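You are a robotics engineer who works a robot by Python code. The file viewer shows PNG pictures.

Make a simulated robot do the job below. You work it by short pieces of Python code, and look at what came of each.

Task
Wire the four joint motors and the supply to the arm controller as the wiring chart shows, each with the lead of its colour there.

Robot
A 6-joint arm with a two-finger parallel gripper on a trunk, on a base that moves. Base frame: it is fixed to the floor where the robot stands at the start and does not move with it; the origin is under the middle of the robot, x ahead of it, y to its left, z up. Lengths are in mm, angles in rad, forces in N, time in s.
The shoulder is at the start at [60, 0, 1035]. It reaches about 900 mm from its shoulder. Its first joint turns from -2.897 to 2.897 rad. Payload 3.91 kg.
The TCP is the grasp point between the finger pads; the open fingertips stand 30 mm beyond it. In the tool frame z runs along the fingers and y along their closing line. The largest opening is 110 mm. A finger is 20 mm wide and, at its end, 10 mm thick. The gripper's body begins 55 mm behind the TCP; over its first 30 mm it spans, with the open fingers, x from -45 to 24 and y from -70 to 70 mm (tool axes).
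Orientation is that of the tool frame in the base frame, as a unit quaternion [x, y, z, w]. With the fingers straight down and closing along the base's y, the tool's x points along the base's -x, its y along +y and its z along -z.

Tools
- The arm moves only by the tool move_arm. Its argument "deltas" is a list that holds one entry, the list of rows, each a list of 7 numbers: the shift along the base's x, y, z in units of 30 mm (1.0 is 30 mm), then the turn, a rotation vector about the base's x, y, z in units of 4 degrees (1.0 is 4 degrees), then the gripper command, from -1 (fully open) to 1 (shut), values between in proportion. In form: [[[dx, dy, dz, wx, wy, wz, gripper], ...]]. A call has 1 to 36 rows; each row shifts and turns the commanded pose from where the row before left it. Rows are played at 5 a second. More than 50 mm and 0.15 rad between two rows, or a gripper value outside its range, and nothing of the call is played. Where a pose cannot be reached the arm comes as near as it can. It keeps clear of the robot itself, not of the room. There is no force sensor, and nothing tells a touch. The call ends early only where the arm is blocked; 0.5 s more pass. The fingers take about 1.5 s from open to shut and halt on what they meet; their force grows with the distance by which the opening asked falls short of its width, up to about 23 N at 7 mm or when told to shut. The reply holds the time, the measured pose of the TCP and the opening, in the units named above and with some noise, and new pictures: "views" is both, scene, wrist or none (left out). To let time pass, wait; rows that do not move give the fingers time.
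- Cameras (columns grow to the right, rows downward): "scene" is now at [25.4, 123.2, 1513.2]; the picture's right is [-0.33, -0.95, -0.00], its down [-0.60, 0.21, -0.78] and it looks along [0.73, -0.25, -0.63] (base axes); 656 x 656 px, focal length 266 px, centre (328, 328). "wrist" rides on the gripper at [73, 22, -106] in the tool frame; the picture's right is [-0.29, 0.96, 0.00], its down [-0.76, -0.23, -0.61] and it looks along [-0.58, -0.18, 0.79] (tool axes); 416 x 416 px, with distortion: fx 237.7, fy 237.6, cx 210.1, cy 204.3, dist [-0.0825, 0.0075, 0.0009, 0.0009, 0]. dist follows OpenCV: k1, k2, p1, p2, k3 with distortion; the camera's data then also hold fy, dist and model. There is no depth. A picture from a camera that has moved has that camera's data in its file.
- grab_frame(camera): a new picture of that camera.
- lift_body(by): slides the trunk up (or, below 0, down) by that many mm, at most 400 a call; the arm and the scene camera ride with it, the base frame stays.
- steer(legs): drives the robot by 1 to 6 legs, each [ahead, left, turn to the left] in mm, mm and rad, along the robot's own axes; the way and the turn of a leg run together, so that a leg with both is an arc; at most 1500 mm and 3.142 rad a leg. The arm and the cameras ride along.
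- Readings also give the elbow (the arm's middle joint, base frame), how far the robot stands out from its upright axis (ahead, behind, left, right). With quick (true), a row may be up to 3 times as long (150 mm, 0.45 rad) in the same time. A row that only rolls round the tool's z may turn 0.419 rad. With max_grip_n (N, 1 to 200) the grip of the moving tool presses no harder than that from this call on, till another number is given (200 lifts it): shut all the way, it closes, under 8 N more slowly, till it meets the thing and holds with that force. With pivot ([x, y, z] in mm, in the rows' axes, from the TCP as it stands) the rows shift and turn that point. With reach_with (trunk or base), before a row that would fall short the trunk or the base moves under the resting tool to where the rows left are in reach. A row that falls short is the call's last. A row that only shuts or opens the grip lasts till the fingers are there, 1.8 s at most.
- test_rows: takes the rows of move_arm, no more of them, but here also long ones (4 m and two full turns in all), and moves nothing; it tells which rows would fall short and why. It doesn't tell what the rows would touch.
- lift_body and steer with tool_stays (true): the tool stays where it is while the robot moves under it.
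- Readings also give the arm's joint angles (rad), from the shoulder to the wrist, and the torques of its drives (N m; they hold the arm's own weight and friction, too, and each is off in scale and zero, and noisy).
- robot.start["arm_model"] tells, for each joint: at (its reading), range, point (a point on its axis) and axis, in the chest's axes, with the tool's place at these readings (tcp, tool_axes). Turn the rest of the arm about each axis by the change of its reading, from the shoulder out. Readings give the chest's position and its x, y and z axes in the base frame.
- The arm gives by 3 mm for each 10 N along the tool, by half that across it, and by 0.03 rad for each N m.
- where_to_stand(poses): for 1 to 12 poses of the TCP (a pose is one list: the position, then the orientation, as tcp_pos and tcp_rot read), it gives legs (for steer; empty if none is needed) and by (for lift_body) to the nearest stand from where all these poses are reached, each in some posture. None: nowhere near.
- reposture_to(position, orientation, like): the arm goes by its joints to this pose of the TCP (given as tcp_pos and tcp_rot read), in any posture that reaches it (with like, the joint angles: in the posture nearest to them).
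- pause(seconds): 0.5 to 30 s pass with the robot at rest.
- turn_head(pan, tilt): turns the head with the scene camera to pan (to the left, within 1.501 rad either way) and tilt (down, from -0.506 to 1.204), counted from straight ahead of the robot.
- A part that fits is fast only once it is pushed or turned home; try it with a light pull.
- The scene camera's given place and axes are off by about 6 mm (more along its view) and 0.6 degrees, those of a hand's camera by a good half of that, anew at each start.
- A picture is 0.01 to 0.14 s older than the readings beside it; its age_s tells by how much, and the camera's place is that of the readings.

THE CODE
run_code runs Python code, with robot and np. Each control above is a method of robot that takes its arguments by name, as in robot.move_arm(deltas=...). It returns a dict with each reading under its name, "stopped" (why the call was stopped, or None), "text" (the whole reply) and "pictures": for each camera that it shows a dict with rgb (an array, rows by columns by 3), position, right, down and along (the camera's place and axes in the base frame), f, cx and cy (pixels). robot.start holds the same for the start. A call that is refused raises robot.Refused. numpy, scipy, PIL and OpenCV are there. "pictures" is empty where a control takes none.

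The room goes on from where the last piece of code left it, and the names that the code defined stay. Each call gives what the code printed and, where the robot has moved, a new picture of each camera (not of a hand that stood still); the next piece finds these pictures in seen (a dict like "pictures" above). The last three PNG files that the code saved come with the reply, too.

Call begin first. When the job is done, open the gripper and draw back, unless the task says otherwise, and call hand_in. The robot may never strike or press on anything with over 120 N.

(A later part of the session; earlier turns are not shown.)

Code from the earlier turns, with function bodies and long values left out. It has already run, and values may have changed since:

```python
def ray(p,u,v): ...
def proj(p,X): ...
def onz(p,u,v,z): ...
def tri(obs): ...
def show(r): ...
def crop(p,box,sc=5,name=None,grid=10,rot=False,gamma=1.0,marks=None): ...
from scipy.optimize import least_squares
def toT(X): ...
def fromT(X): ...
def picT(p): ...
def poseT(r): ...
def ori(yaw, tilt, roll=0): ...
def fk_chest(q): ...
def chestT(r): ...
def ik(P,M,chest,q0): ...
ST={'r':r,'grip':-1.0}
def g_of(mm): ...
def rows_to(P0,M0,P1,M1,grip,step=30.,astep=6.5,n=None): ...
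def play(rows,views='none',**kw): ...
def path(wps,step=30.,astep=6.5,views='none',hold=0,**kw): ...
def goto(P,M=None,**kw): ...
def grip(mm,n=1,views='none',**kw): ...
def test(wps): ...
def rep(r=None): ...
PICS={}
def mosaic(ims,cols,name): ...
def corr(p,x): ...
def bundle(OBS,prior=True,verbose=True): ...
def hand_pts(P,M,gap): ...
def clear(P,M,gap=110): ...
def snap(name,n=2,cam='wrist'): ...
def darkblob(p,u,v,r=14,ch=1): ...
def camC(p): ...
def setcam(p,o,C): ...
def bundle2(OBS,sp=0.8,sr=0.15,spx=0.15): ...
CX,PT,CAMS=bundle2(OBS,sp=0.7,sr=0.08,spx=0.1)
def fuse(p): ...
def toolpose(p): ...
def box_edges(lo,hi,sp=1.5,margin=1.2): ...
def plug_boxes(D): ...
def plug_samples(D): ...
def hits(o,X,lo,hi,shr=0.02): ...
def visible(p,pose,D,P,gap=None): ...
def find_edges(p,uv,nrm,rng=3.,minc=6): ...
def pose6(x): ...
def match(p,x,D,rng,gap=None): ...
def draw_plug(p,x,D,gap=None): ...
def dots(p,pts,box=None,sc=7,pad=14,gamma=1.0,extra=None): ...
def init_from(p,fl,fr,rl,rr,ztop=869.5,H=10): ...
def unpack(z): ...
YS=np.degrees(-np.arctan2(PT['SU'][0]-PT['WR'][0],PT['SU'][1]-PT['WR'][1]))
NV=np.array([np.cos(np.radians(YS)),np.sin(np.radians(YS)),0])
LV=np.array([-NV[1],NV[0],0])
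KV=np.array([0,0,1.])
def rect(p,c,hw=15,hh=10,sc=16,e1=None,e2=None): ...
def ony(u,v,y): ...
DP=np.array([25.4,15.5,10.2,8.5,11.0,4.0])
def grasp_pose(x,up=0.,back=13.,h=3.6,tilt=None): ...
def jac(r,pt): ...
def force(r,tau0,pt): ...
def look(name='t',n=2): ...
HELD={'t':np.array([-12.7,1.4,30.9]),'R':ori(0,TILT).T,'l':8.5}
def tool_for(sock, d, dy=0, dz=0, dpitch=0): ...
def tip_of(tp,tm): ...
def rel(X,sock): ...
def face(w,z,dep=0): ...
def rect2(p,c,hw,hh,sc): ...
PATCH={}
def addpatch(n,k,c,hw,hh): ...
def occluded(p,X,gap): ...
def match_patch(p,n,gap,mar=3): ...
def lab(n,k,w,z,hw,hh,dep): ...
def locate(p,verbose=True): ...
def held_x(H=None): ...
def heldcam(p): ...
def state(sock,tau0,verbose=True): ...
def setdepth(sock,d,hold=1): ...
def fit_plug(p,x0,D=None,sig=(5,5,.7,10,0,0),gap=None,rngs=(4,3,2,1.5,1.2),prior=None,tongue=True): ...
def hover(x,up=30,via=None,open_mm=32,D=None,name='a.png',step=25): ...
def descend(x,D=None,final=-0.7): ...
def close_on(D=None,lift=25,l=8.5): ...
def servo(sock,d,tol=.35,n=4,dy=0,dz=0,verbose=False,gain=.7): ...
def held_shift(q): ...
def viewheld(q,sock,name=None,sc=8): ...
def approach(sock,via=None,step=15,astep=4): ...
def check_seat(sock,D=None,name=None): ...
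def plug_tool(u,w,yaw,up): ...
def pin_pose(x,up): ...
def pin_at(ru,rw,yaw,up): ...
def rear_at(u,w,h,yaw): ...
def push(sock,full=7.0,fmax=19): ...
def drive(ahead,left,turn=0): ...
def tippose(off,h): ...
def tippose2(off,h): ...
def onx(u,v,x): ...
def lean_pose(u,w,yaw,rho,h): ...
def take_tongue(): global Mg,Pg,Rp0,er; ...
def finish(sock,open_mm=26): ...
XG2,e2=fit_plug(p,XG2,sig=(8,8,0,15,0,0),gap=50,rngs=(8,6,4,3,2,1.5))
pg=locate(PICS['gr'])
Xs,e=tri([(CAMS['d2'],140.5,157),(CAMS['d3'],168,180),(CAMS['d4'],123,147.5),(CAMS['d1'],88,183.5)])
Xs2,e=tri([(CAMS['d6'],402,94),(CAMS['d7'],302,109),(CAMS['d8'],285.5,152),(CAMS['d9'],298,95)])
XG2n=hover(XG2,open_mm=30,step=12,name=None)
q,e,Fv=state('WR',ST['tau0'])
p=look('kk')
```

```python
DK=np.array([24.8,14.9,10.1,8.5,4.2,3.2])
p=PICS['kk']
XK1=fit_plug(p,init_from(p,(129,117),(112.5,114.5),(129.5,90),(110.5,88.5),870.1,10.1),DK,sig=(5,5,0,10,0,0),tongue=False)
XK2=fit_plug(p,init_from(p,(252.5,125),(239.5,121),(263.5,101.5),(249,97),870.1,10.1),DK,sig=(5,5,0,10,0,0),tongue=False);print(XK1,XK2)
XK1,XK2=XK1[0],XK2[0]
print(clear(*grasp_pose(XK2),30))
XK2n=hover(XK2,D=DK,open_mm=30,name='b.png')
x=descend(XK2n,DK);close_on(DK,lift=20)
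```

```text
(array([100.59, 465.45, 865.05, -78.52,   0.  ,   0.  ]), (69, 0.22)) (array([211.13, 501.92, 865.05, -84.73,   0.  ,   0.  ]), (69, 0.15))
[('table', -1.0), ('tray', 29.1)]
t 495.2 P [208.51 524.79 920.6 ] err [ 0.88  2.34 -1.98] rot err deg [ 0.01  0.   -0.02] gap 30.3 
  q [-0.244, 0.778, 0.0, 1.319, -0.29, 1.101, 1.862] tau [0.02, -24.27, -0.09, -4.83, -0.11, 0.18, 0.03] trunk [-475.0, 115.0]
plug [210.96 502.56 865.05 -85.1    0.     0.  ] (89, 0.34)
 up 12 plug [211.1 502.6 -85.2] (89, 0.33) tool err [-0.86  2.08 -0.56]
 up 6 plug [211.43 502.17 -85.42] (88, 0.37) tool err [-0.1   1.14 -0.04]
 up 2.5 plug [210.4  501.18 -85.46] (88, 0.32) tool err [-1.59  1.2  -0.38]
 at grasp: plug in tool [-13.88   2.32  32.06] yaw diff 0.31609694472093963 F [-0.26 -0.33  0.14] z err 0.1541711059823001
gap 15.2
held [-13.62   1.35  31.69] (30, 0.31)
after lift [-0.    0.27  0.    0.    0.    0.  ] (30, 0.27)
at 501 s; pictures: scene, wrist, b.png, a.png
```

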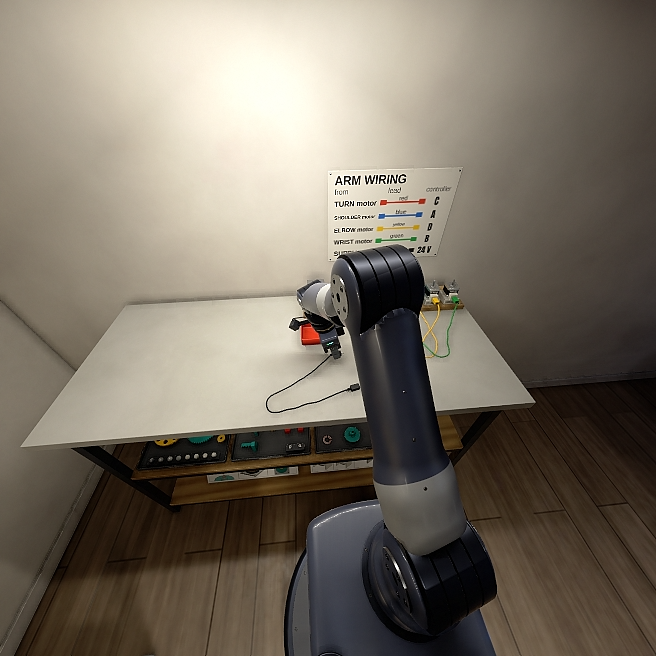

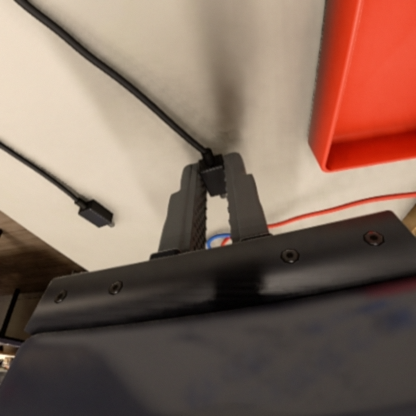

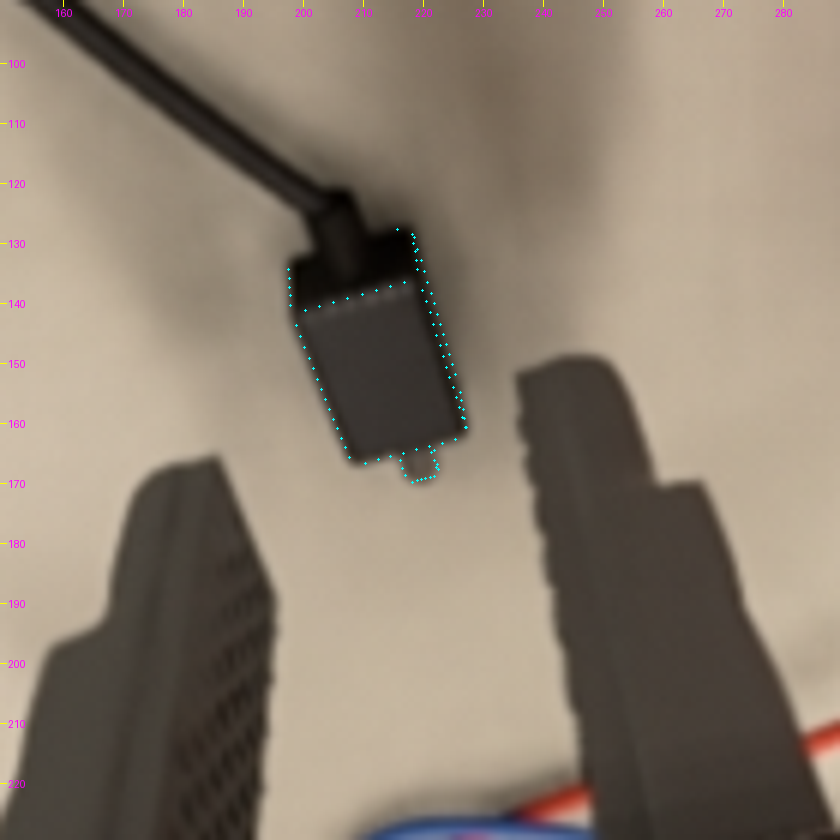

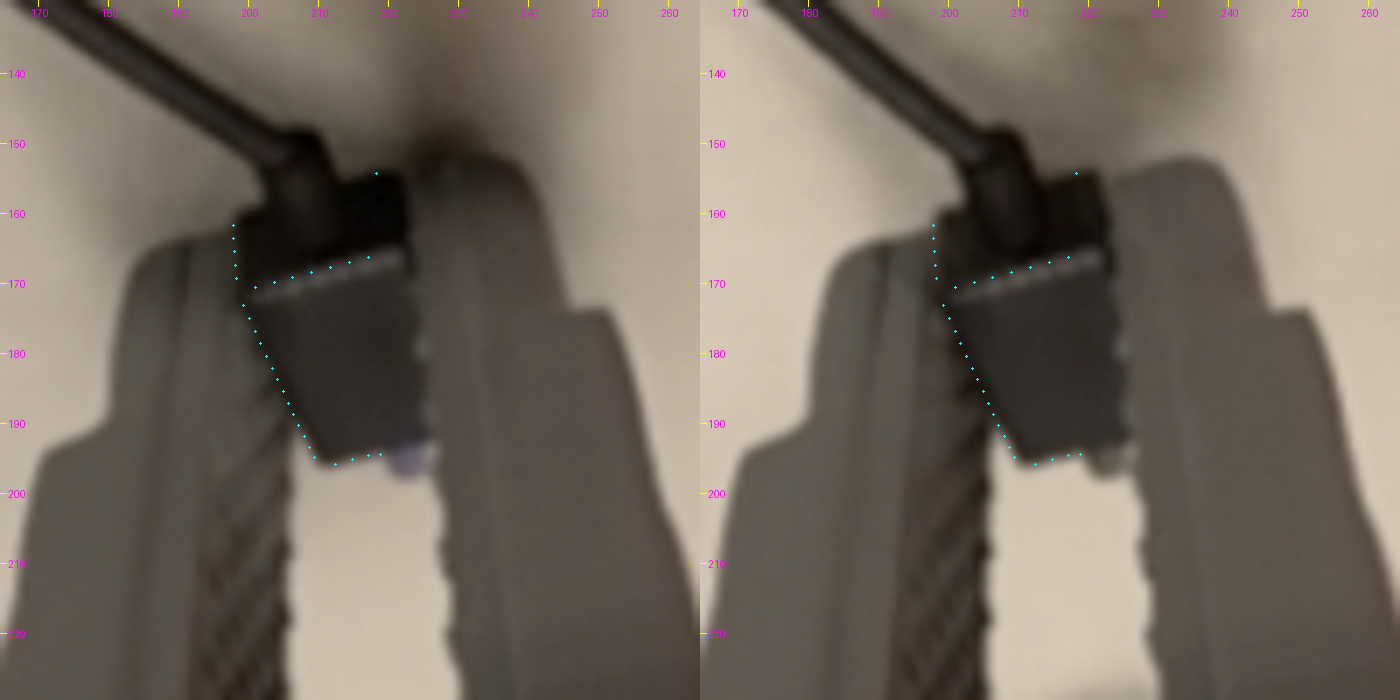

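```python
HELD['t'][1]=1.6
addpatch('mscL','d8',Xs2,7,5)
wps=[rear_at(205,535,70,-70),rear_at(255,555,95,-30),rear_at(325,557,85,0)]
print(test(wps+[tool_for('SU',20),tool_for('SU',-14)]))
path(wps,step=12,astep=4,hold=1)
q=approach('SU')
ang=np.linspace(0,2*np.pi,13)[:-1]
def viewheld(q,sock,name=None,sc=8):
    D=HELD.get('D',DP)
    im=dots(q,draw_plug(heldcam(q),held_x(),D,D[1]),box=(185,160,255,230),sc=sc*1.6,extra=proj(q,[PT[sock]+LV*2.8*np.cos(a)+KV*2.8*np.sin(a) for a in ang]),gamma=.8)
    if name: im.save(name)
    return im
viewheld(q,'SU','b.png')
```

```text
every row is in reach
clear [('tray', 13.3), ('sup', 25.4)]
t 507.2 P [369.71 557.94 937.9 ] err [0.81 2.39 0.02] rot err deg [-0.09 -0.17  0.22] gap 15.2 
  q [-0.173, 1.031, 0.0, 0.785, -0.059, 1.063, 0.208] tau [0.4, -29.53, 0.06, -5.88, 0.0, -0.32, -0.04] trunk [-475.0, 115.0]
  loc ['V', 'mSH1'] dx [-0.77 -0.25  0.18] [ 0.01 -0.01  0.03] res 0.14
 servo e [-12.07   1.11  -0.18] rot [-0.2  -0.23  0.17]
  loc ['V', 'mSH1'] dx [-0.76 -0.51 -0.38] [ 0.01 -0.04  0.04] res 0.11
 servo e [-0.46  0.03 -0.13] rot [-0.21 -0.16  0.22]
 servo e [-4.92 -0.01 -0.18] rot [-0.2  -0.16  0.22]
 servo e [-0.78  0.88  2.06] rot [-0.25 -0.18  0.15]
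 servo e [-0.48  0.84  0.25] rot [-0.17 -0.22  0.22]
 servo e [ 1.09 -0.21 -1.45] rot [-0.23 -0.17  0.19]
 servo e [-0.1  -0.18 -0.17] rot [-0.18 -0.2   0.15]
shift in hand 0.05
at 511 s; pictures: scene, wrist, b.png
```

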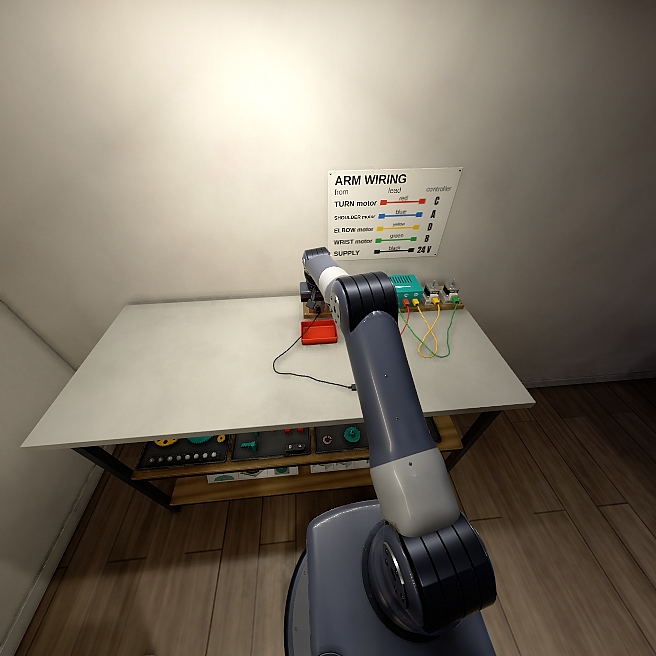

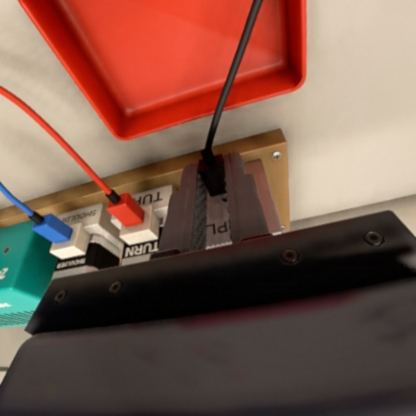

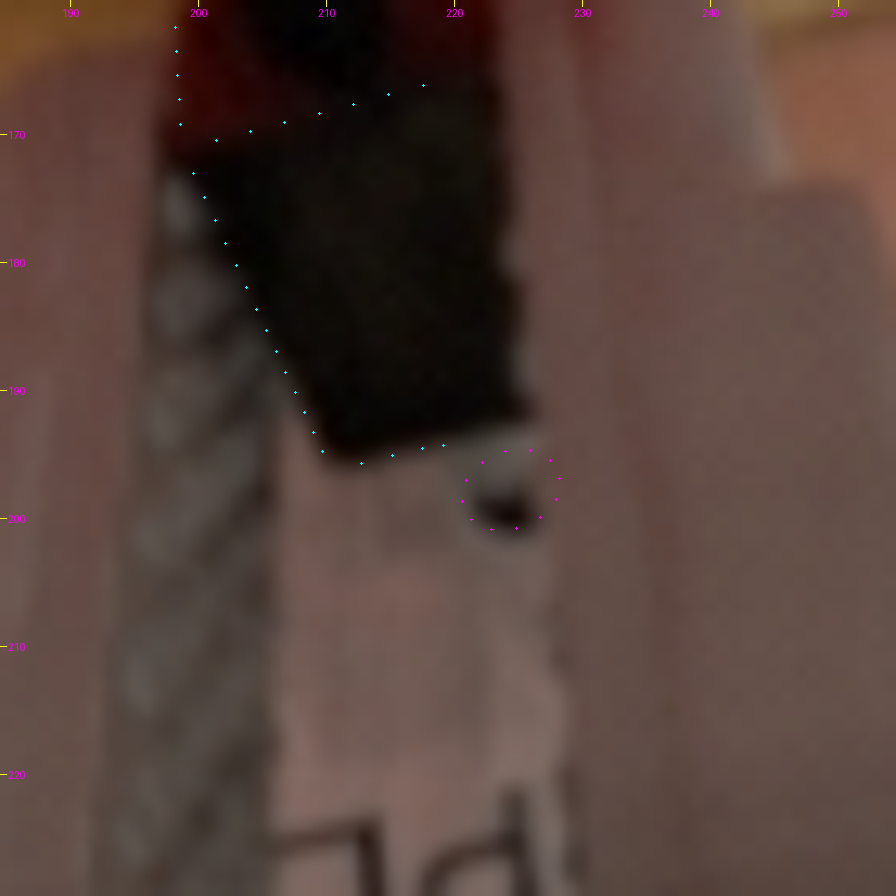

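```python
p=look('s',3);print('readings only',rel(tip_of(*toolpose(p)),'SU'))
q=locate(p);print(rel(tip_of(*toolpose(q)),'SU'),proj(q,Xs2))
cs=[tri([(CAMS['d6'],406,69.5),(CAMS['d7'],307,83.5),(CAMS['d8'],291,134.5),(CAMS['d9'],301,68.5)]),tri([(CAMS['d6'],414,81),(CAMS['d7'],313,98.5),(CAMS['d8'],294.5,144),(CAMS['d9'],307.5,84)])];print(cs)
mosaic([crop(q,(250,115,300,170),12,marks=[proj(q,Xs2),proj(q,cs[0][0]),proj(q,cs[1][0])]),crop(CAMS['d8'],(260,115,310,170),12,marks=[proj(CAMS['d8'],Xs2)])],2,'a.png')
```

```text
readings only [-2.15  0.61 -0.22]
  loc ['mSH1'] dx [-0.79  0.04 -0.31] [-0.   -0.03  0.  ] res 0.05
[-2.6  -0.18 -0.06] [[274.34 154.05]]
[(array([412.53, 608.61, 859.8 ]), [0.4, 0.1, 0.7, 0.8]), (array([413.68, 608.85, 874.79]), [1.2, 0.7, 1.0, 1.6])]
at 511 s; pictures: a.png
```

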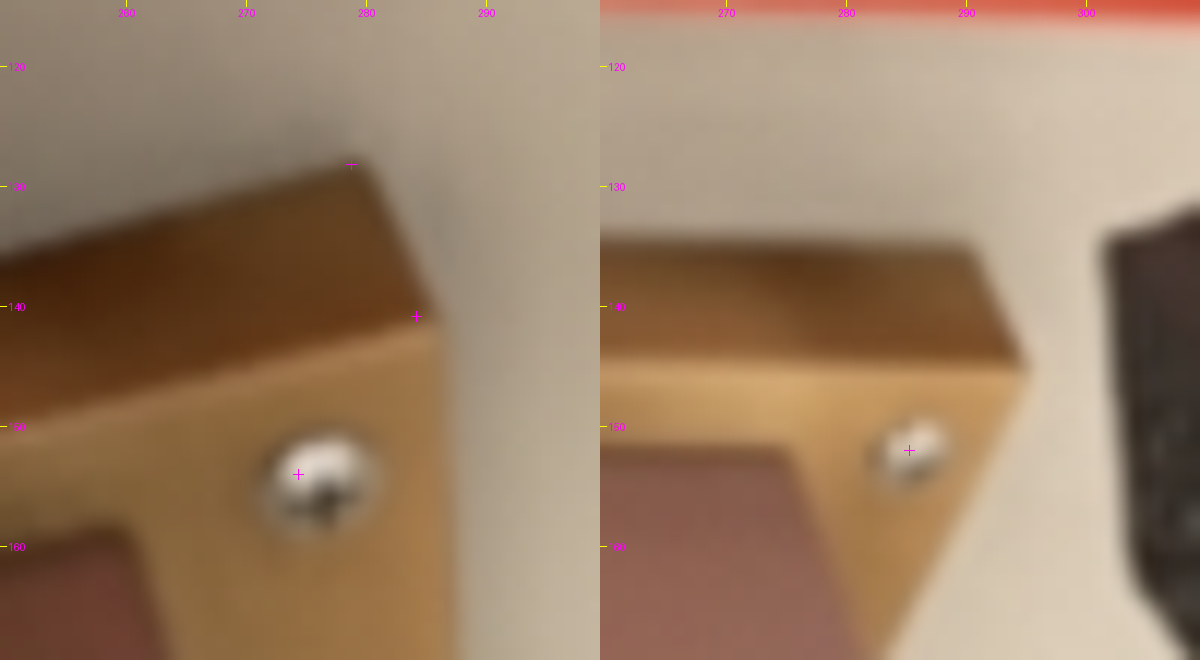

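```python
m=match_patch(q,'mSH1',15);vb=darkblob(q,7,250,r=7);print(m,vb,proj(q,PT['V']))
X=np.array([Xs2,cs[0][0],PT['SU'],PATCH['mSH1']['c'],PT['V']]);uv=np.array([(275.9,154.6),(279.7,127.5),(224.1,198.2),m[0],vb[:2]]);sg=np.array([.5,.7,.4,.3,.3])[:,None]
f=lambda x:np.r_[((proj(corr(p,x),X)-uv)/sg).ravel(),x[:3]/.7,x[3:]/np.radians(.07)]
o=least_squares(f,np.zeros(6),x_scale=[1,1,1,.005,.005,.005]);q2=corr(p,o.x);e=rel(tip_of(*toolpose(q2)),'SU');print(e,(proj(q2,X)-uv).round(2).tolist())
goto(ST['P']-LV*e[1]*.7-KV*(e[2]-.1)*.7,hold=2)
ok=push('SU')
```

```text
(array([ 86.02, 214.2 ]), 0.9028115272521973) (np.float64(6.088265076507651), np.float64(249.90352160216023), np.float64(17.359375)) [[  6.58 249.58]]
[-2.21 -0.45 -0.7 ] [[-1.01, -0.44], [-0.35, 0.69], [0.67, -0.16], [-0.23, 0.2], [0.1, -0.08]]
 cmd [-1.33 -1.51  0.2 ] tip [-0.52  0.09 -0.04] F [ 0.54 -2.14 -0.46] rot [-0.11 -0.06 -0.01] gap 15.2
 cmd [ 0.17 -1.51  0.2 ] tip [0.07 0.04 0.03] F [ 2.14 -2.8  -0.7 ] rot [0.01 0.14 0.07] gap 15.2
 cmd [ 1.67 -1.51  0.2 ] tip [1.45 0.05 0.02] F [ 4.05 -2.61 -2.96] rot [0.07 0.04 0.07] gap 15.2
 cmd [ 3.17 -1.51  0.2 ] tip [1.74 0.92 1.01] F [ 6.56 -2.65 -1.41] rot [0.15 0.4  0.13] gap 15.2
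 cmd [ 4.67 -1.51  0.2 ] tip [2.23 0.9  1.01] F [ 8.66 -2.63 -3.4 ] rot [0.16 0.34 0.13] gap 15.2
 cmd [ 6.17 -1.51  0.2 ] tip [3.22 0.47 0.26] F [10.13 -2.51 -1.6 ] rot [-0.    0.56  0.13] gap 15.2
 cmd [ 7.67 -1.51  0.2 ] tip [4.29 0.33 0.34] F [13.5  -0.97 -3.93] rot [-0.02  0.6  -0.05] gap 15.2
 cmd [ 9.17 -1.51  0.2 ] tip [6.46 0.36 0.31] F [11.69 -1.11 -4.8 ] rot [-0.04  0.53  0.03] gap 15.2
 cmd [10.67 -1.51  0.2 ] tip [8.12 0.41 0.34] F [11.03 -0.82 -1.62] rot [-0.06  0.67  0.05] gap 15.2
 cmd [12.17 -1.51  0.2 ] tip [8.19 0.48 0.46] F [16.06 -0.51 -2.5 ] rot [-0.08  0.78 -0.02] gap 15.2
shift in hand -0.14 ok True
at 517 s; pictures: scene, wrist, a.png
```

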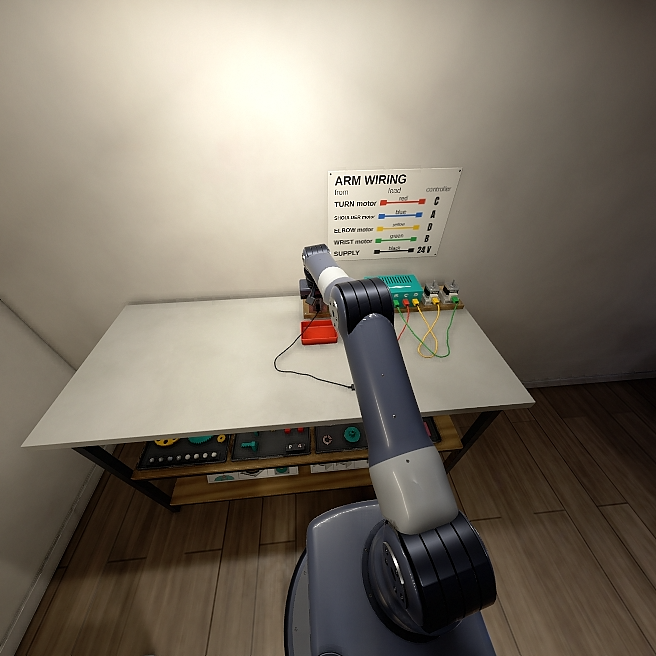

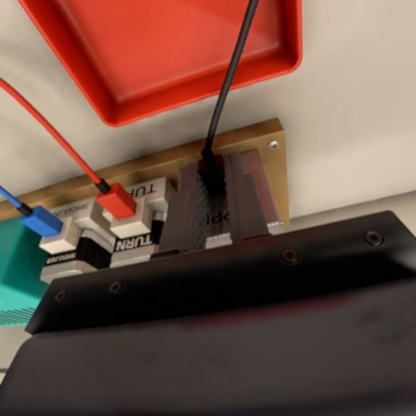

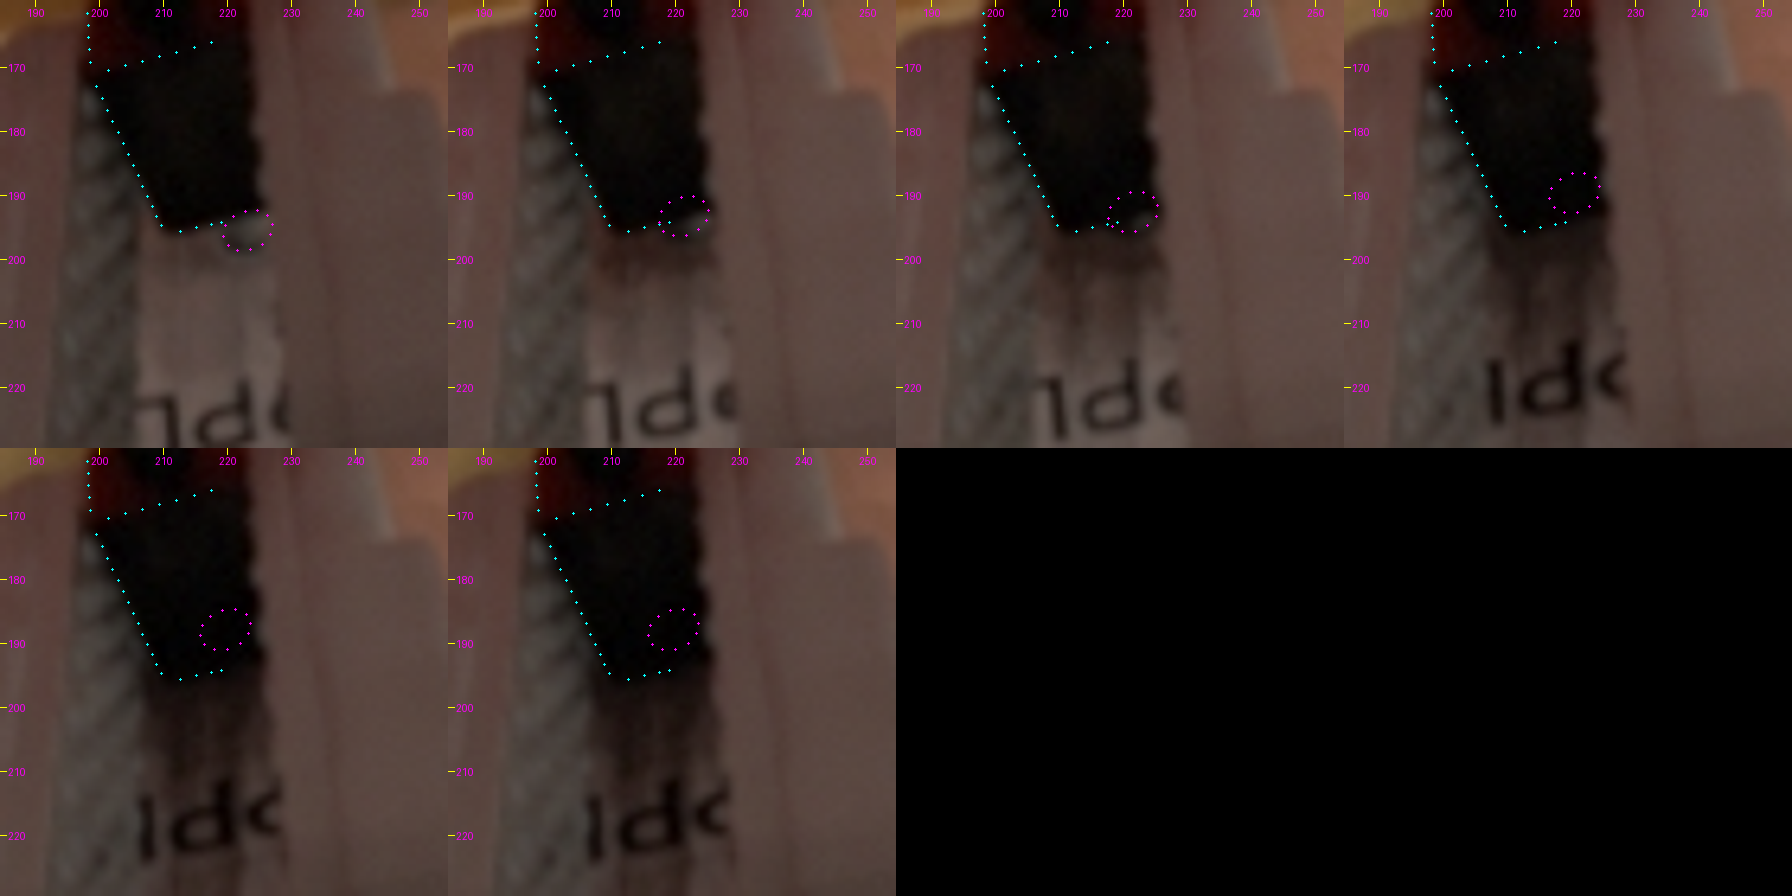

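```python
goto(ST['P']+NV*1.0,hold=1);q,e,Fv=state('SU',ST['tau0'])
finish('SU')
ST['grip']=g_of(60)
P,M=grasp_pose(XK1,up=60)
path([(ST['P']+[-40,0,40],None),((200,500,1000),ori(-40,15)),(P,M)],hold=3);rep()
p=look('h');XK1n,e=fit_plug(p,XK1,DK,sig=(8,8,0,25,0,0),gap=60,tongue=False,rngs=(10,8,6,4,3,2,1.5));print(XK1n,e)
dots(p,draw_plug(p,XK1n,DK,60),box=(140,50,290,200),sc=6,gamma=.7).save('b.png')
```

```text
cmd [13.17 -1.51  0.2 ] tip [8.19 0.48 0.43] F [18.85 -0.63 -2.85] rot [-0.08  0.88 -0.01] gap 15.2
 cmd [ 7.63 -1.51  0.2 ] tip [8.4  0.23 0.26] F [ 1.13 -2.81 -0.35] rot [0.08 0.06 0.09] gap 15.2
 cmd [ 5.63 -1.51  0.2 ] tip [8.23 0.49 0.42] F [-4.26 -3.05  1.36] rot [ 0.03 -0.16  0.06] gap 15.2
 cmd [12.03 -1.51  0.2 ] tip [8.46 0.22 0.14] F [12.58 -1.02 -1.72] rot [-0.08  0.5  -0.01] gap 15.2
 cmd [ 7.83 -1.51  0.2 ] tip [8.19 0.5  0.46] F [ 1.71 -2.59 -1.43] rot [ 0.03 -0.02  0.08] gap 15.2
  loc ['V', 'l24', 'mSH1'] dx [-0.51  0.09  0.37] [-0.   -0.01  0.  ] res 0.16
SU housing front rel. to face [ 0.02 -0.07  0.  ] [-1.43  0.    0.  ] (34, 0.14)
t 527.7 P [ 96.9  488.06 952.  ] err [ 0.45  2.26 -0.58] rot err deg [ 0.02 -0.26  0.05] gap 60.0 
  q [-0.229, 0.457, 0.0, 1.749, -0.321, 0.965, 1.787] tau [0.48, -15.52, -0.05, -4.74, -0.12, 0.03, -0.02] trunk [-475.0, 115.0]
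[ 96.64 463.06 865.05 -95.49   0.     0.  ] (75, 0.2)
at 528 s; pictures: scene, wrist, a.png, b.png
```

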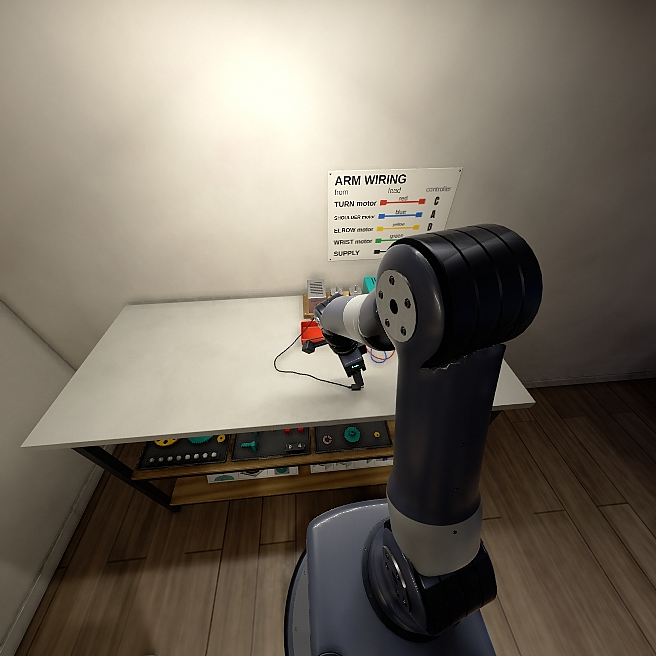

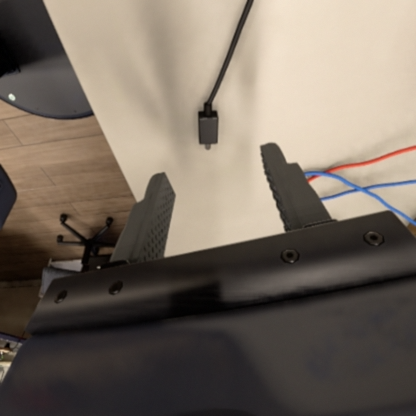

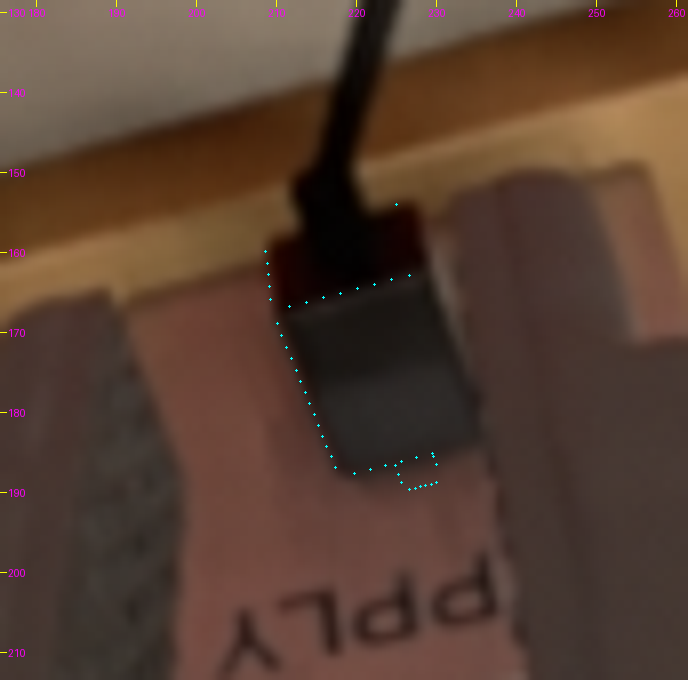

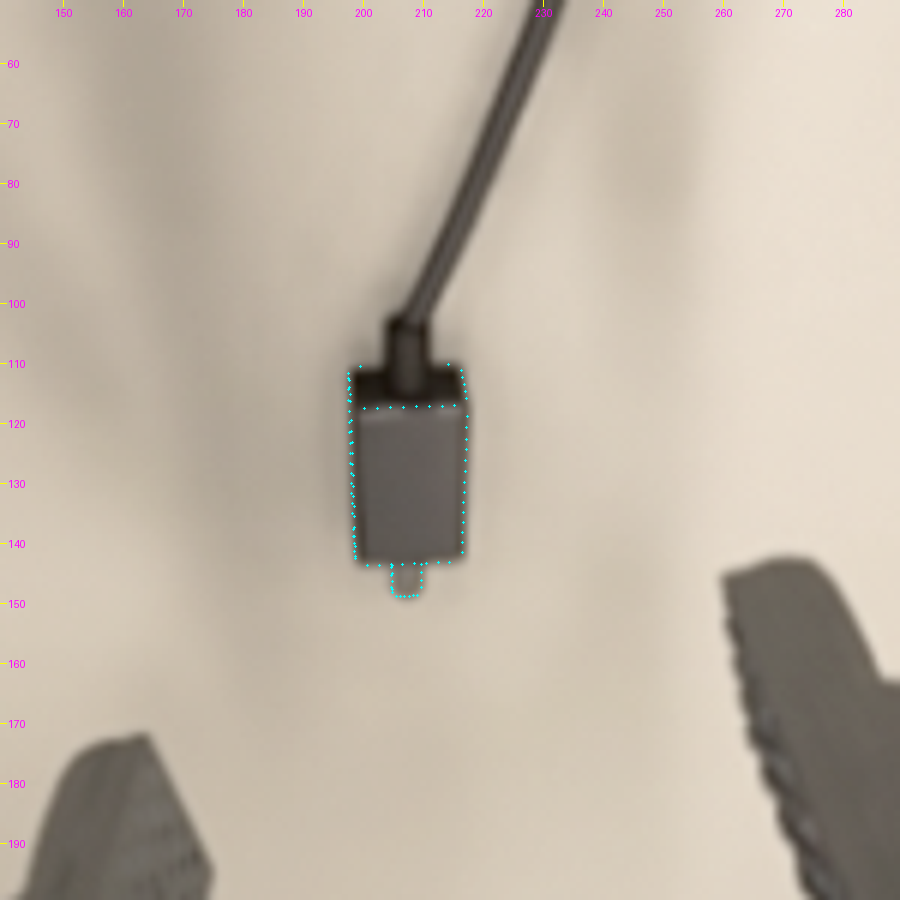

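```python
XK1n=hover(XK1n,D=DK,open_mm=32,name=None)
x=descend(XK1n,DK);close_on(DK,lift=20);HELD['t'][1]=1.6
wps=[rear_at(100,470,80,-90),rear_at(115,435,125,-75),rear_at(180,380,160,-45),rear_at(275,352,150,-15),rear_at(335,347,95,0)]
print(test(wps+[tool_for('V',20),tool_for('V',-14)]))
if abs(HELD['t'][0]+12.9)<2 and 14<ST['r']['finger_gap']<16:
    path(wps[:3],step=12,astep=4,hold=1)
    Se=picT(robot.grab_frame(camera='scene')['pictures']['scene']);crop(Se,(250,290,420,410),6,'b.png',grid=20)
```

```text
t 529.1 P [ 97.34 484.73 922.2 ] err [ 0.31  0.84 -0.38] rot err deg [-0.28 -0.06 -0.19] gap 31.9 
  q [-0.216, 0.555, 0.0, 1.719, -0.307, 0.974, 2.072] tau [-0.06, -17.38, 0.18, -4.07, -0.17, 0.12, 0.02] trunk [-475.0, 115.0]
plug [ 96.81 462.37 865.05 -95.64   0.     0.  ] (89, 0.28)
 up 12 plug [ 96.44 462.87 -95.82] (88, 0.33) tool err [-0.49  1.97 -1.02]
 up 6 plug [ 97.5  462.69 -95.5 ] (83, 0.37) tool err [ 1.    1.87 -1.17]
 up 2.5 plug [ 96.88 462.3  -95.51] (81, 0.35) tool err [ 0.76  1.36 -0.65]
 at grasp: plug in tool [-13.44   2.21  31.94] yaw diff -0.02130176880190504 F [ 0.16 -0.04 -0.36] z err 0.061117741231555556
gap 15.1
held [-12.89   1.53  31.93] (34, 0.3)
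after lift [0.   0.09 0.   0.   0.   0.  ] (32, 0.24)
every row is in reach
at 539 s; pictures: scene, wrist, a.png, b.png
```

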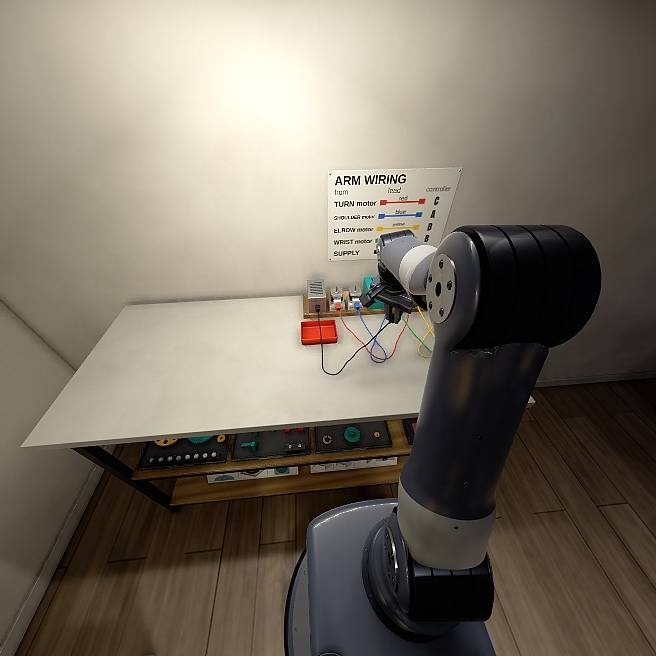

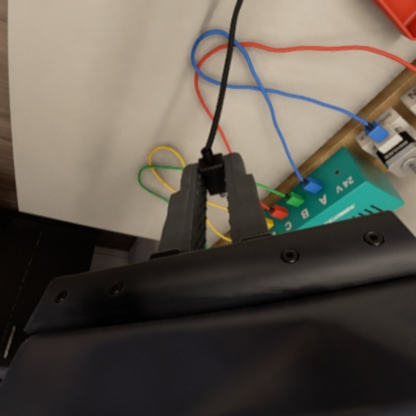

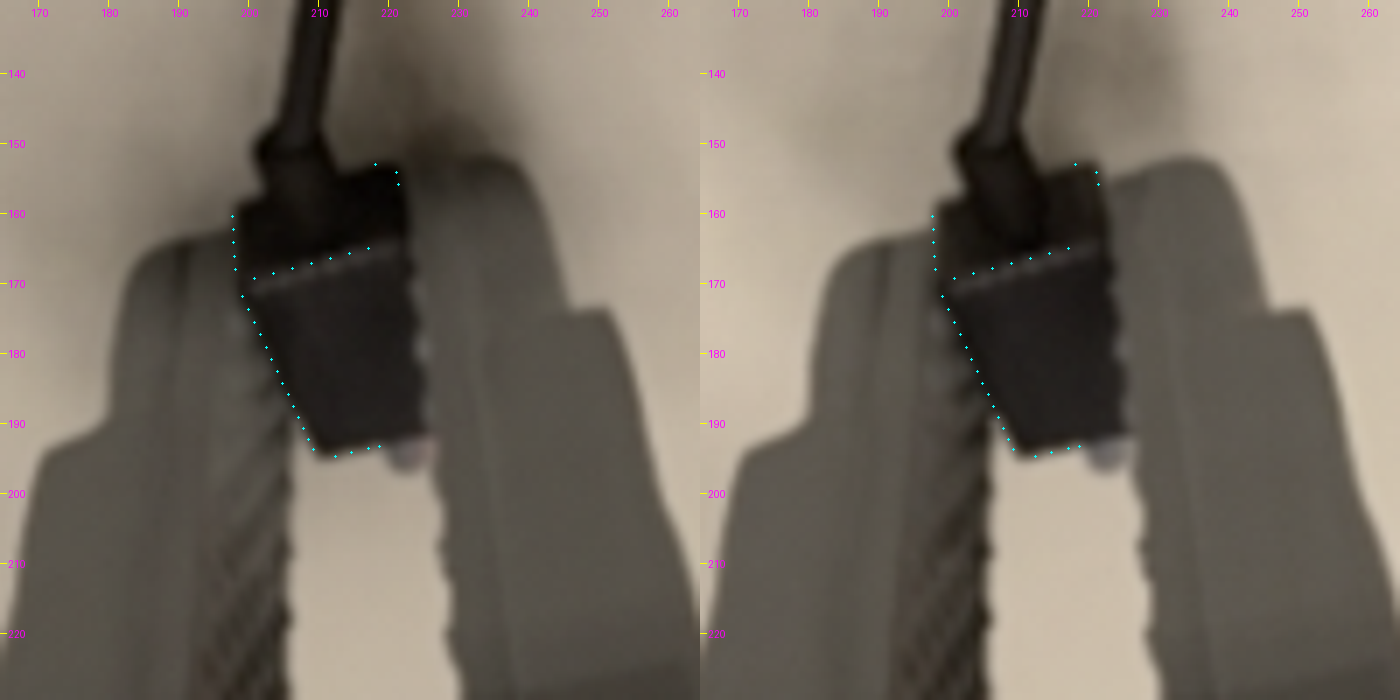

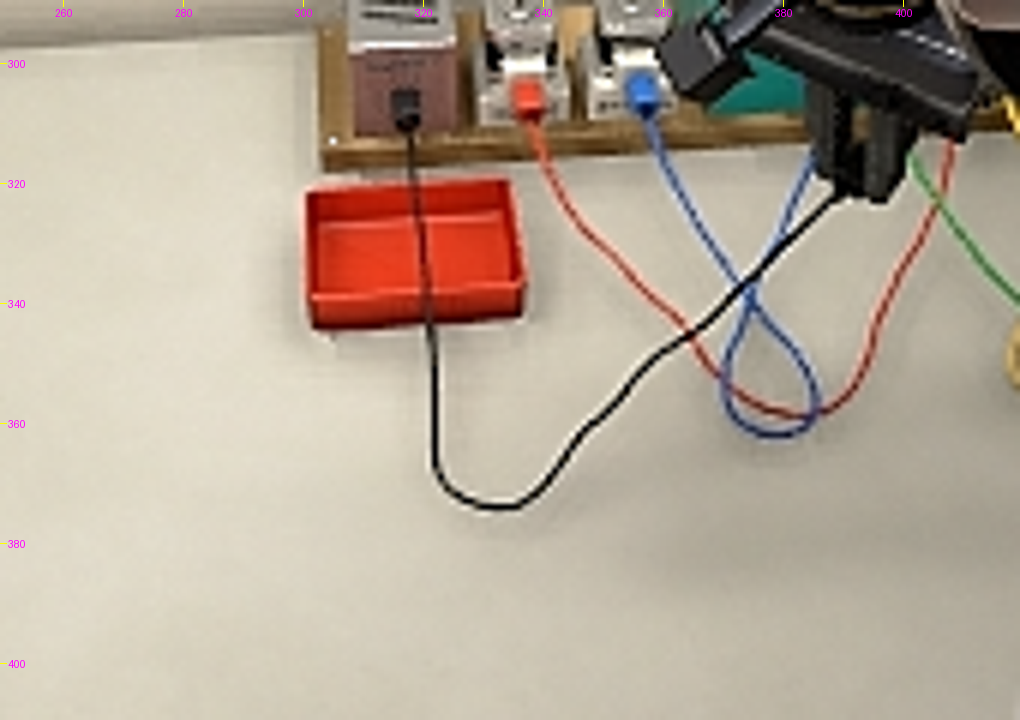

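```python
path(wps[3:],step=12,astep=4,hold=1)
q=approach('V');viewheld(q,'V','b.png')
ok=push('V')
```

```text
clear [('ctrl', 27.3), ('mL', 32.2)]
t 544.9 P [366.21 348.47 937.9 ] err [ 0.25  2.35 -0.49] rot err deg [ 0.11 -0.25 -0.23] gap 15.1 
  q [0.171, 1.023, 0.0, 0.805, 0.047, 1.052, -0.168] tau [0.26, -29.64, 0.07, -5.89, 0.08, -0.32, -0.01] trunk [-475.0, 115.0]
  loc ['mTU2', 'mSH2'] dx [-0.35  0.26  0.94] [-0.01 -0.03 -0.  ] res 0.1
 servo e [-11.89   1.13  -0.71] rot [ 0.12 -0.27 -0.31]
  loc ['mTU2', 'mSH2'] dx [-0.13  0.63  0.45] [-0.02 -0.01  0.01] res 0.05
 servo e [ 0.08  0.7  -0.72] rot [ 0.14 -0.23 -0.24]
 servo e [-4.42  0.7  -0.72] rot [ 0.14 -0.23 -0.24]
 servo e [-0.79 -0.33 -0.66] rot [ 0.16 -0.2  -0.28]
 servo e [ 0.   -0.22  0.68] rot [ 0.17 -0.24 -0.29]
 servo e [0.01 0.04 0.88] rot [ 0.18 -0.24 -0.29]
 servo e [ 0.71  0.32 -0.53] rot [ 0.17 -0.23 -0.24]
shift in hand 0.18
 cmd [-1.42 -0.93  0.36] tip [-0.56  0.21  0.04] F [ 2.04  0.55 -2.05] rot [ 0.15 -0.25 -0.33] gap 15.1
 cmd [ 0.08 -0.93  0.36] tip [0.51 0.1  0.19] F [ 3.58  0.2  -1.35] rot [ 0.17 -0.03 -0.33] gap 15.1
 cmd [ 1.58 -0.93  0.36] tip [1.23 0.13 0.2 ] F [ 5.7   0.05 -3.19] rot [ 0.14 -0.1  -0.35] gap 15.1
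 cmd [ 3.08 -0.93  0.36] tip [1.96 0.09 0.24] F [ 7.33 -0.13 -3.84] rot [ 0.17 -0.02 -0.34] gap 15.1
 cmd [ 4.58 -0.93  0.36] tip [2.66 0.08 0.24] F [ 9.83 -0.28 -4.66] rot [ 0.2   0.16 -0.33] gap 15.1
 cmd [ 6.08 -0.93  0.36] tip [3.29 0.1  0.24] F [11.65 -0.65 -4.35] rot [ 0.2   0.27 -0.33] gap 15.1
 cmd [ 7.58 -0.93  0.36] tip [4.06 0.06 0.26] F [14.52 -1.05 -4.48] rot [ 0.24  0.39 -0.28] gap 15.1
 cmd [ 9.08 -0.93  0.36] tip [6.76 0.1  0.22] F [12.38  0.23 -4.71] rot [ 0.1   0.27 -0.43] gap 15.1
 cmd [10.58 -0.93  0.36] tip [8.07 0.04 0.24] F [12.02 -0.59 -3.58] rot [ 0.19  0.25 -0.33] gap 15.1
 cmd [12.08 -0.93  0.36] tip [8.09 0.06 0.2 ] F [16.91 -1.18 -5.92] rot [ 0.21  0.64 -0.22] gap 15.1
shift in hand 0.13 ok True
at 554 s; pictures: scene, wrist, b.png, a.png
```

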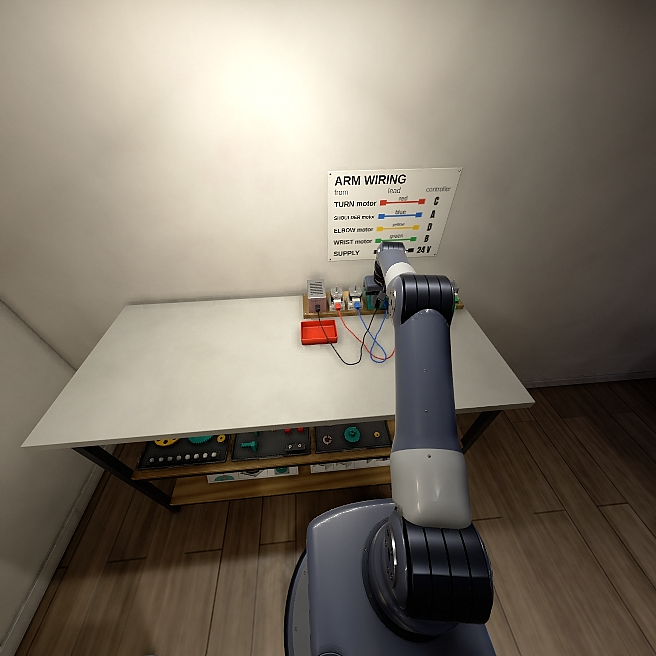

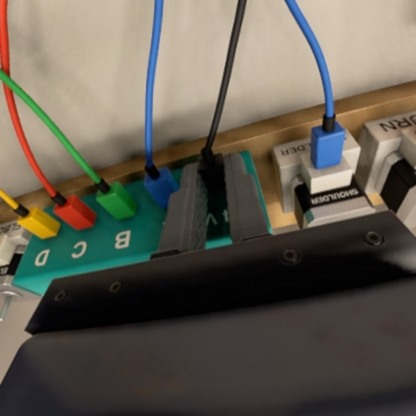

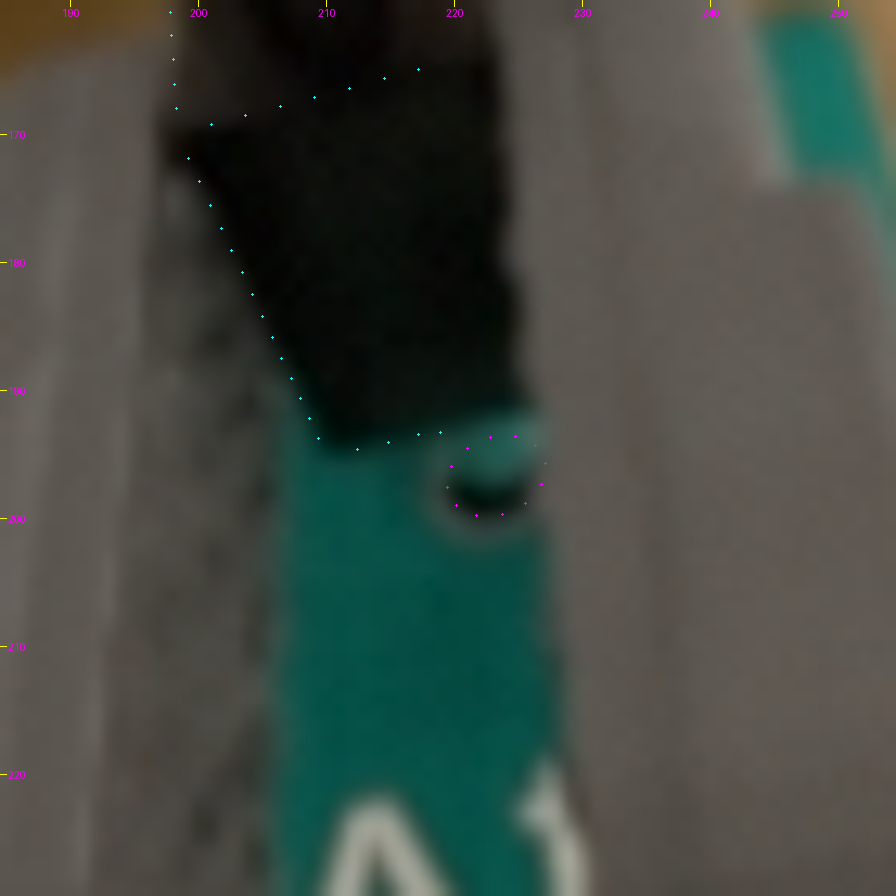

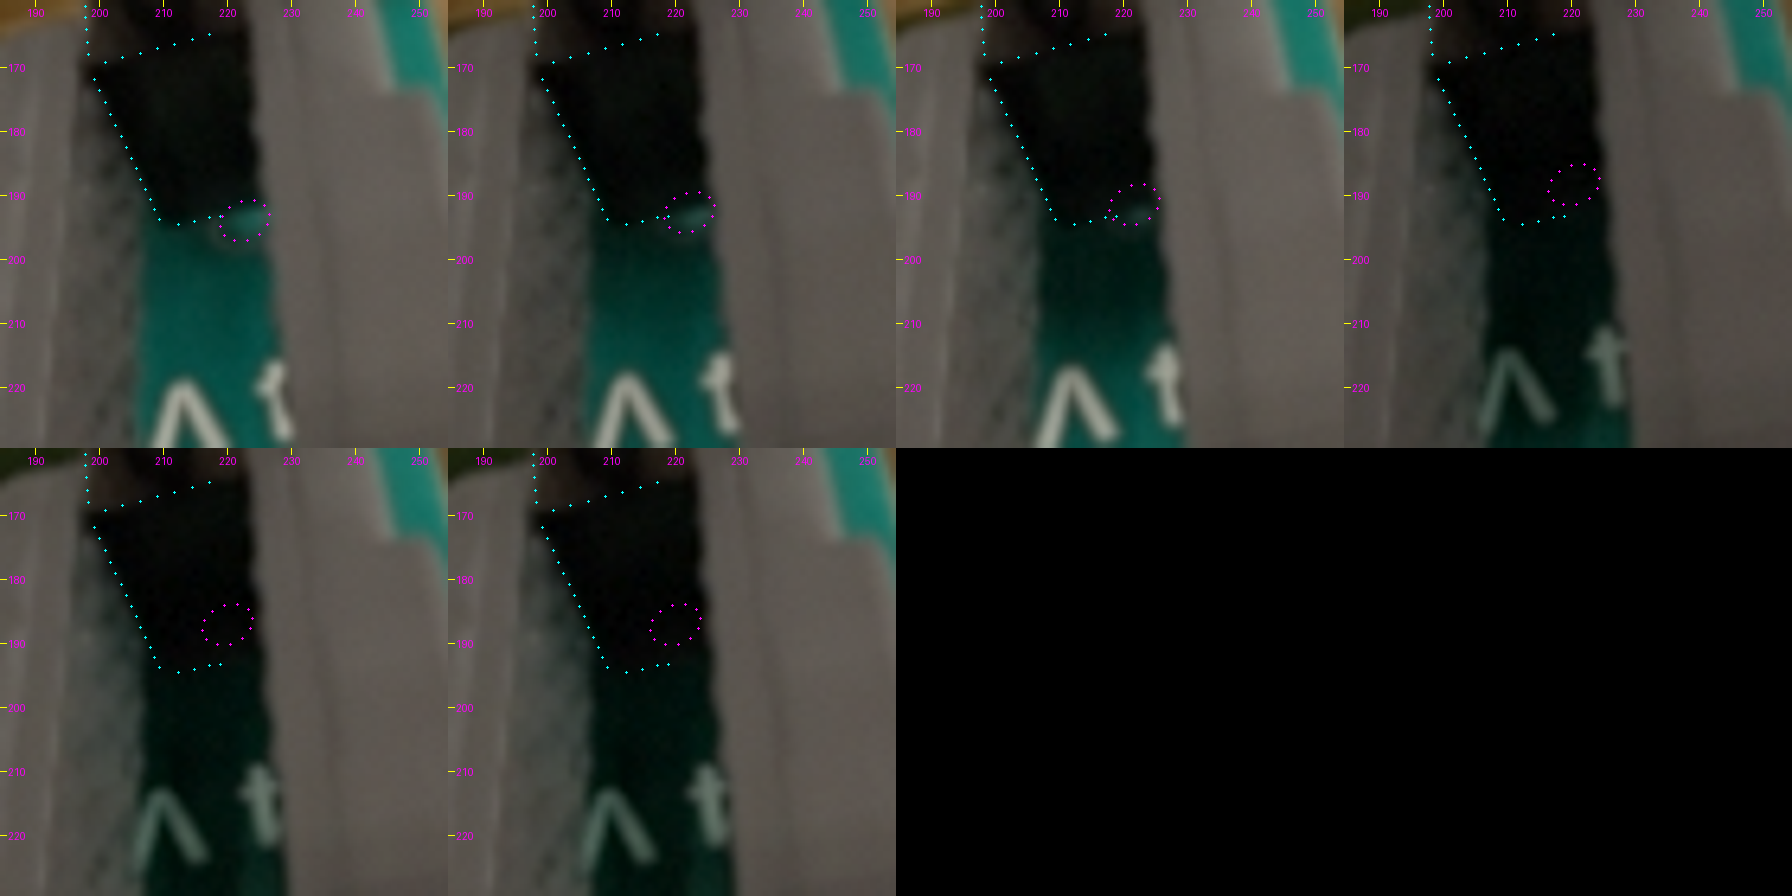

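```python
goto(ST['P']+NV*0.8,hold=1);q,e,Fv=state('V',ST['tau0'])
finish('V',open_mm=23)
goto(ST['P']+[-10,0,30])
ST['grip']=-1
def inspect(w,socks,name):
    P,M=np.array([370.,w,1005.]),ori(0,10);print(clear(P,M),test([(P,M)]));goto(P,M,hold=3)
    q=locate(look(name,3));pts=[]
    for sk in socks:
        D=DK if sk in('V','SU') else DP;x0=np.r_[PT[sk],YS,0,0]
        x,e=fit_plug(q,x0,D=D,sig=(3,1,0,2,0,0),gap=110,tongue=False,rngs=(3,2,1.5,1.2));print(' ',sk,'housing front rel. to face',rel(x[:3],sk),e);pts.append(draw_plug(q,x0,D,110))
    return crop(q,(110,90,330,220),4,grid=0,rot=True,gamma=.8)
ims=[inspect(505,['SU','TU'],'f1'),inspect(380,['SH','V'],'f2')]
mosaic(ims,2,'b.png')
```

```text
cmd [12.88 -0.93  0.36] tip [8.1  0.07 0.17] F [19.68 -1.56 -5.81] rot [ 0.2   0.73 -0.24] gap 15.1
 cmd [ 7.25 -0.93  0.36] tip [8.09 0.01 0.22] F [ 5.6  -0.01 -2.95] rot [ 0.16  0.2  -0.25] gap 15.1
 cmd [ 5.25 -0.93  0.36] tip [8.08 0.04 0.24] F [-2.1   0.87 -1.84] rot [ 0.09 -0.19 -0.29] gap 15.1
 cmd [11.65 -0.93  0.36] tip [8.08 0.03 0.2 ] F [12.97  0.85 -4.83] rot [ 0.09  0.53 -0.35] gap 15.1
 cmd [ 7.45 -0.93  0.36] tip [8.09 0.02 0.25] F [ 1.33  0.86 -0.5 ] rot [ 0.12  0.03 -0.29] gap 15.1
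  loc ['lC', 'lD', 'lV', 'mTU2', 'mSH2'] dx [-0.19  0.06 -0.12] [-0.02 -0.04  0.06] res 0.19
V housing front rel. to face [-0.16 -0.34  0.  ] [-1.86  0.    0.  ] (32, 0.19)
[('mL', 27.0), ('sup', 32.0)] every row is in reach
  loc ['lA', 'lSU2'] dx [-0.49 -0.84  1.36] [ 0.03 -0.    0.06] res 0.05
  SU housing front rel. to face [-0.11  0.14  0.  ] (74, 0.34)
  TU housing front rel. to face [-0.26  0.08  0.  ] (64, 0.26)
[('mL', 27.0), ('ctrl', 39.1)] every row is in reach
  loc ['lD', 'l24', 'lV'] dx [-0.22 -0.05  1.04] [ 0.    0.02 -0.01] res 0.04
  SH housing front rel. to face [-0.14  0.02  0.  ] (75, 0.24)
  V housing front rel. to face [0.03 0.15 0.  ] (62, 0.17)
at 564 s; pictures: scene, wrist, a.png, b.png
```

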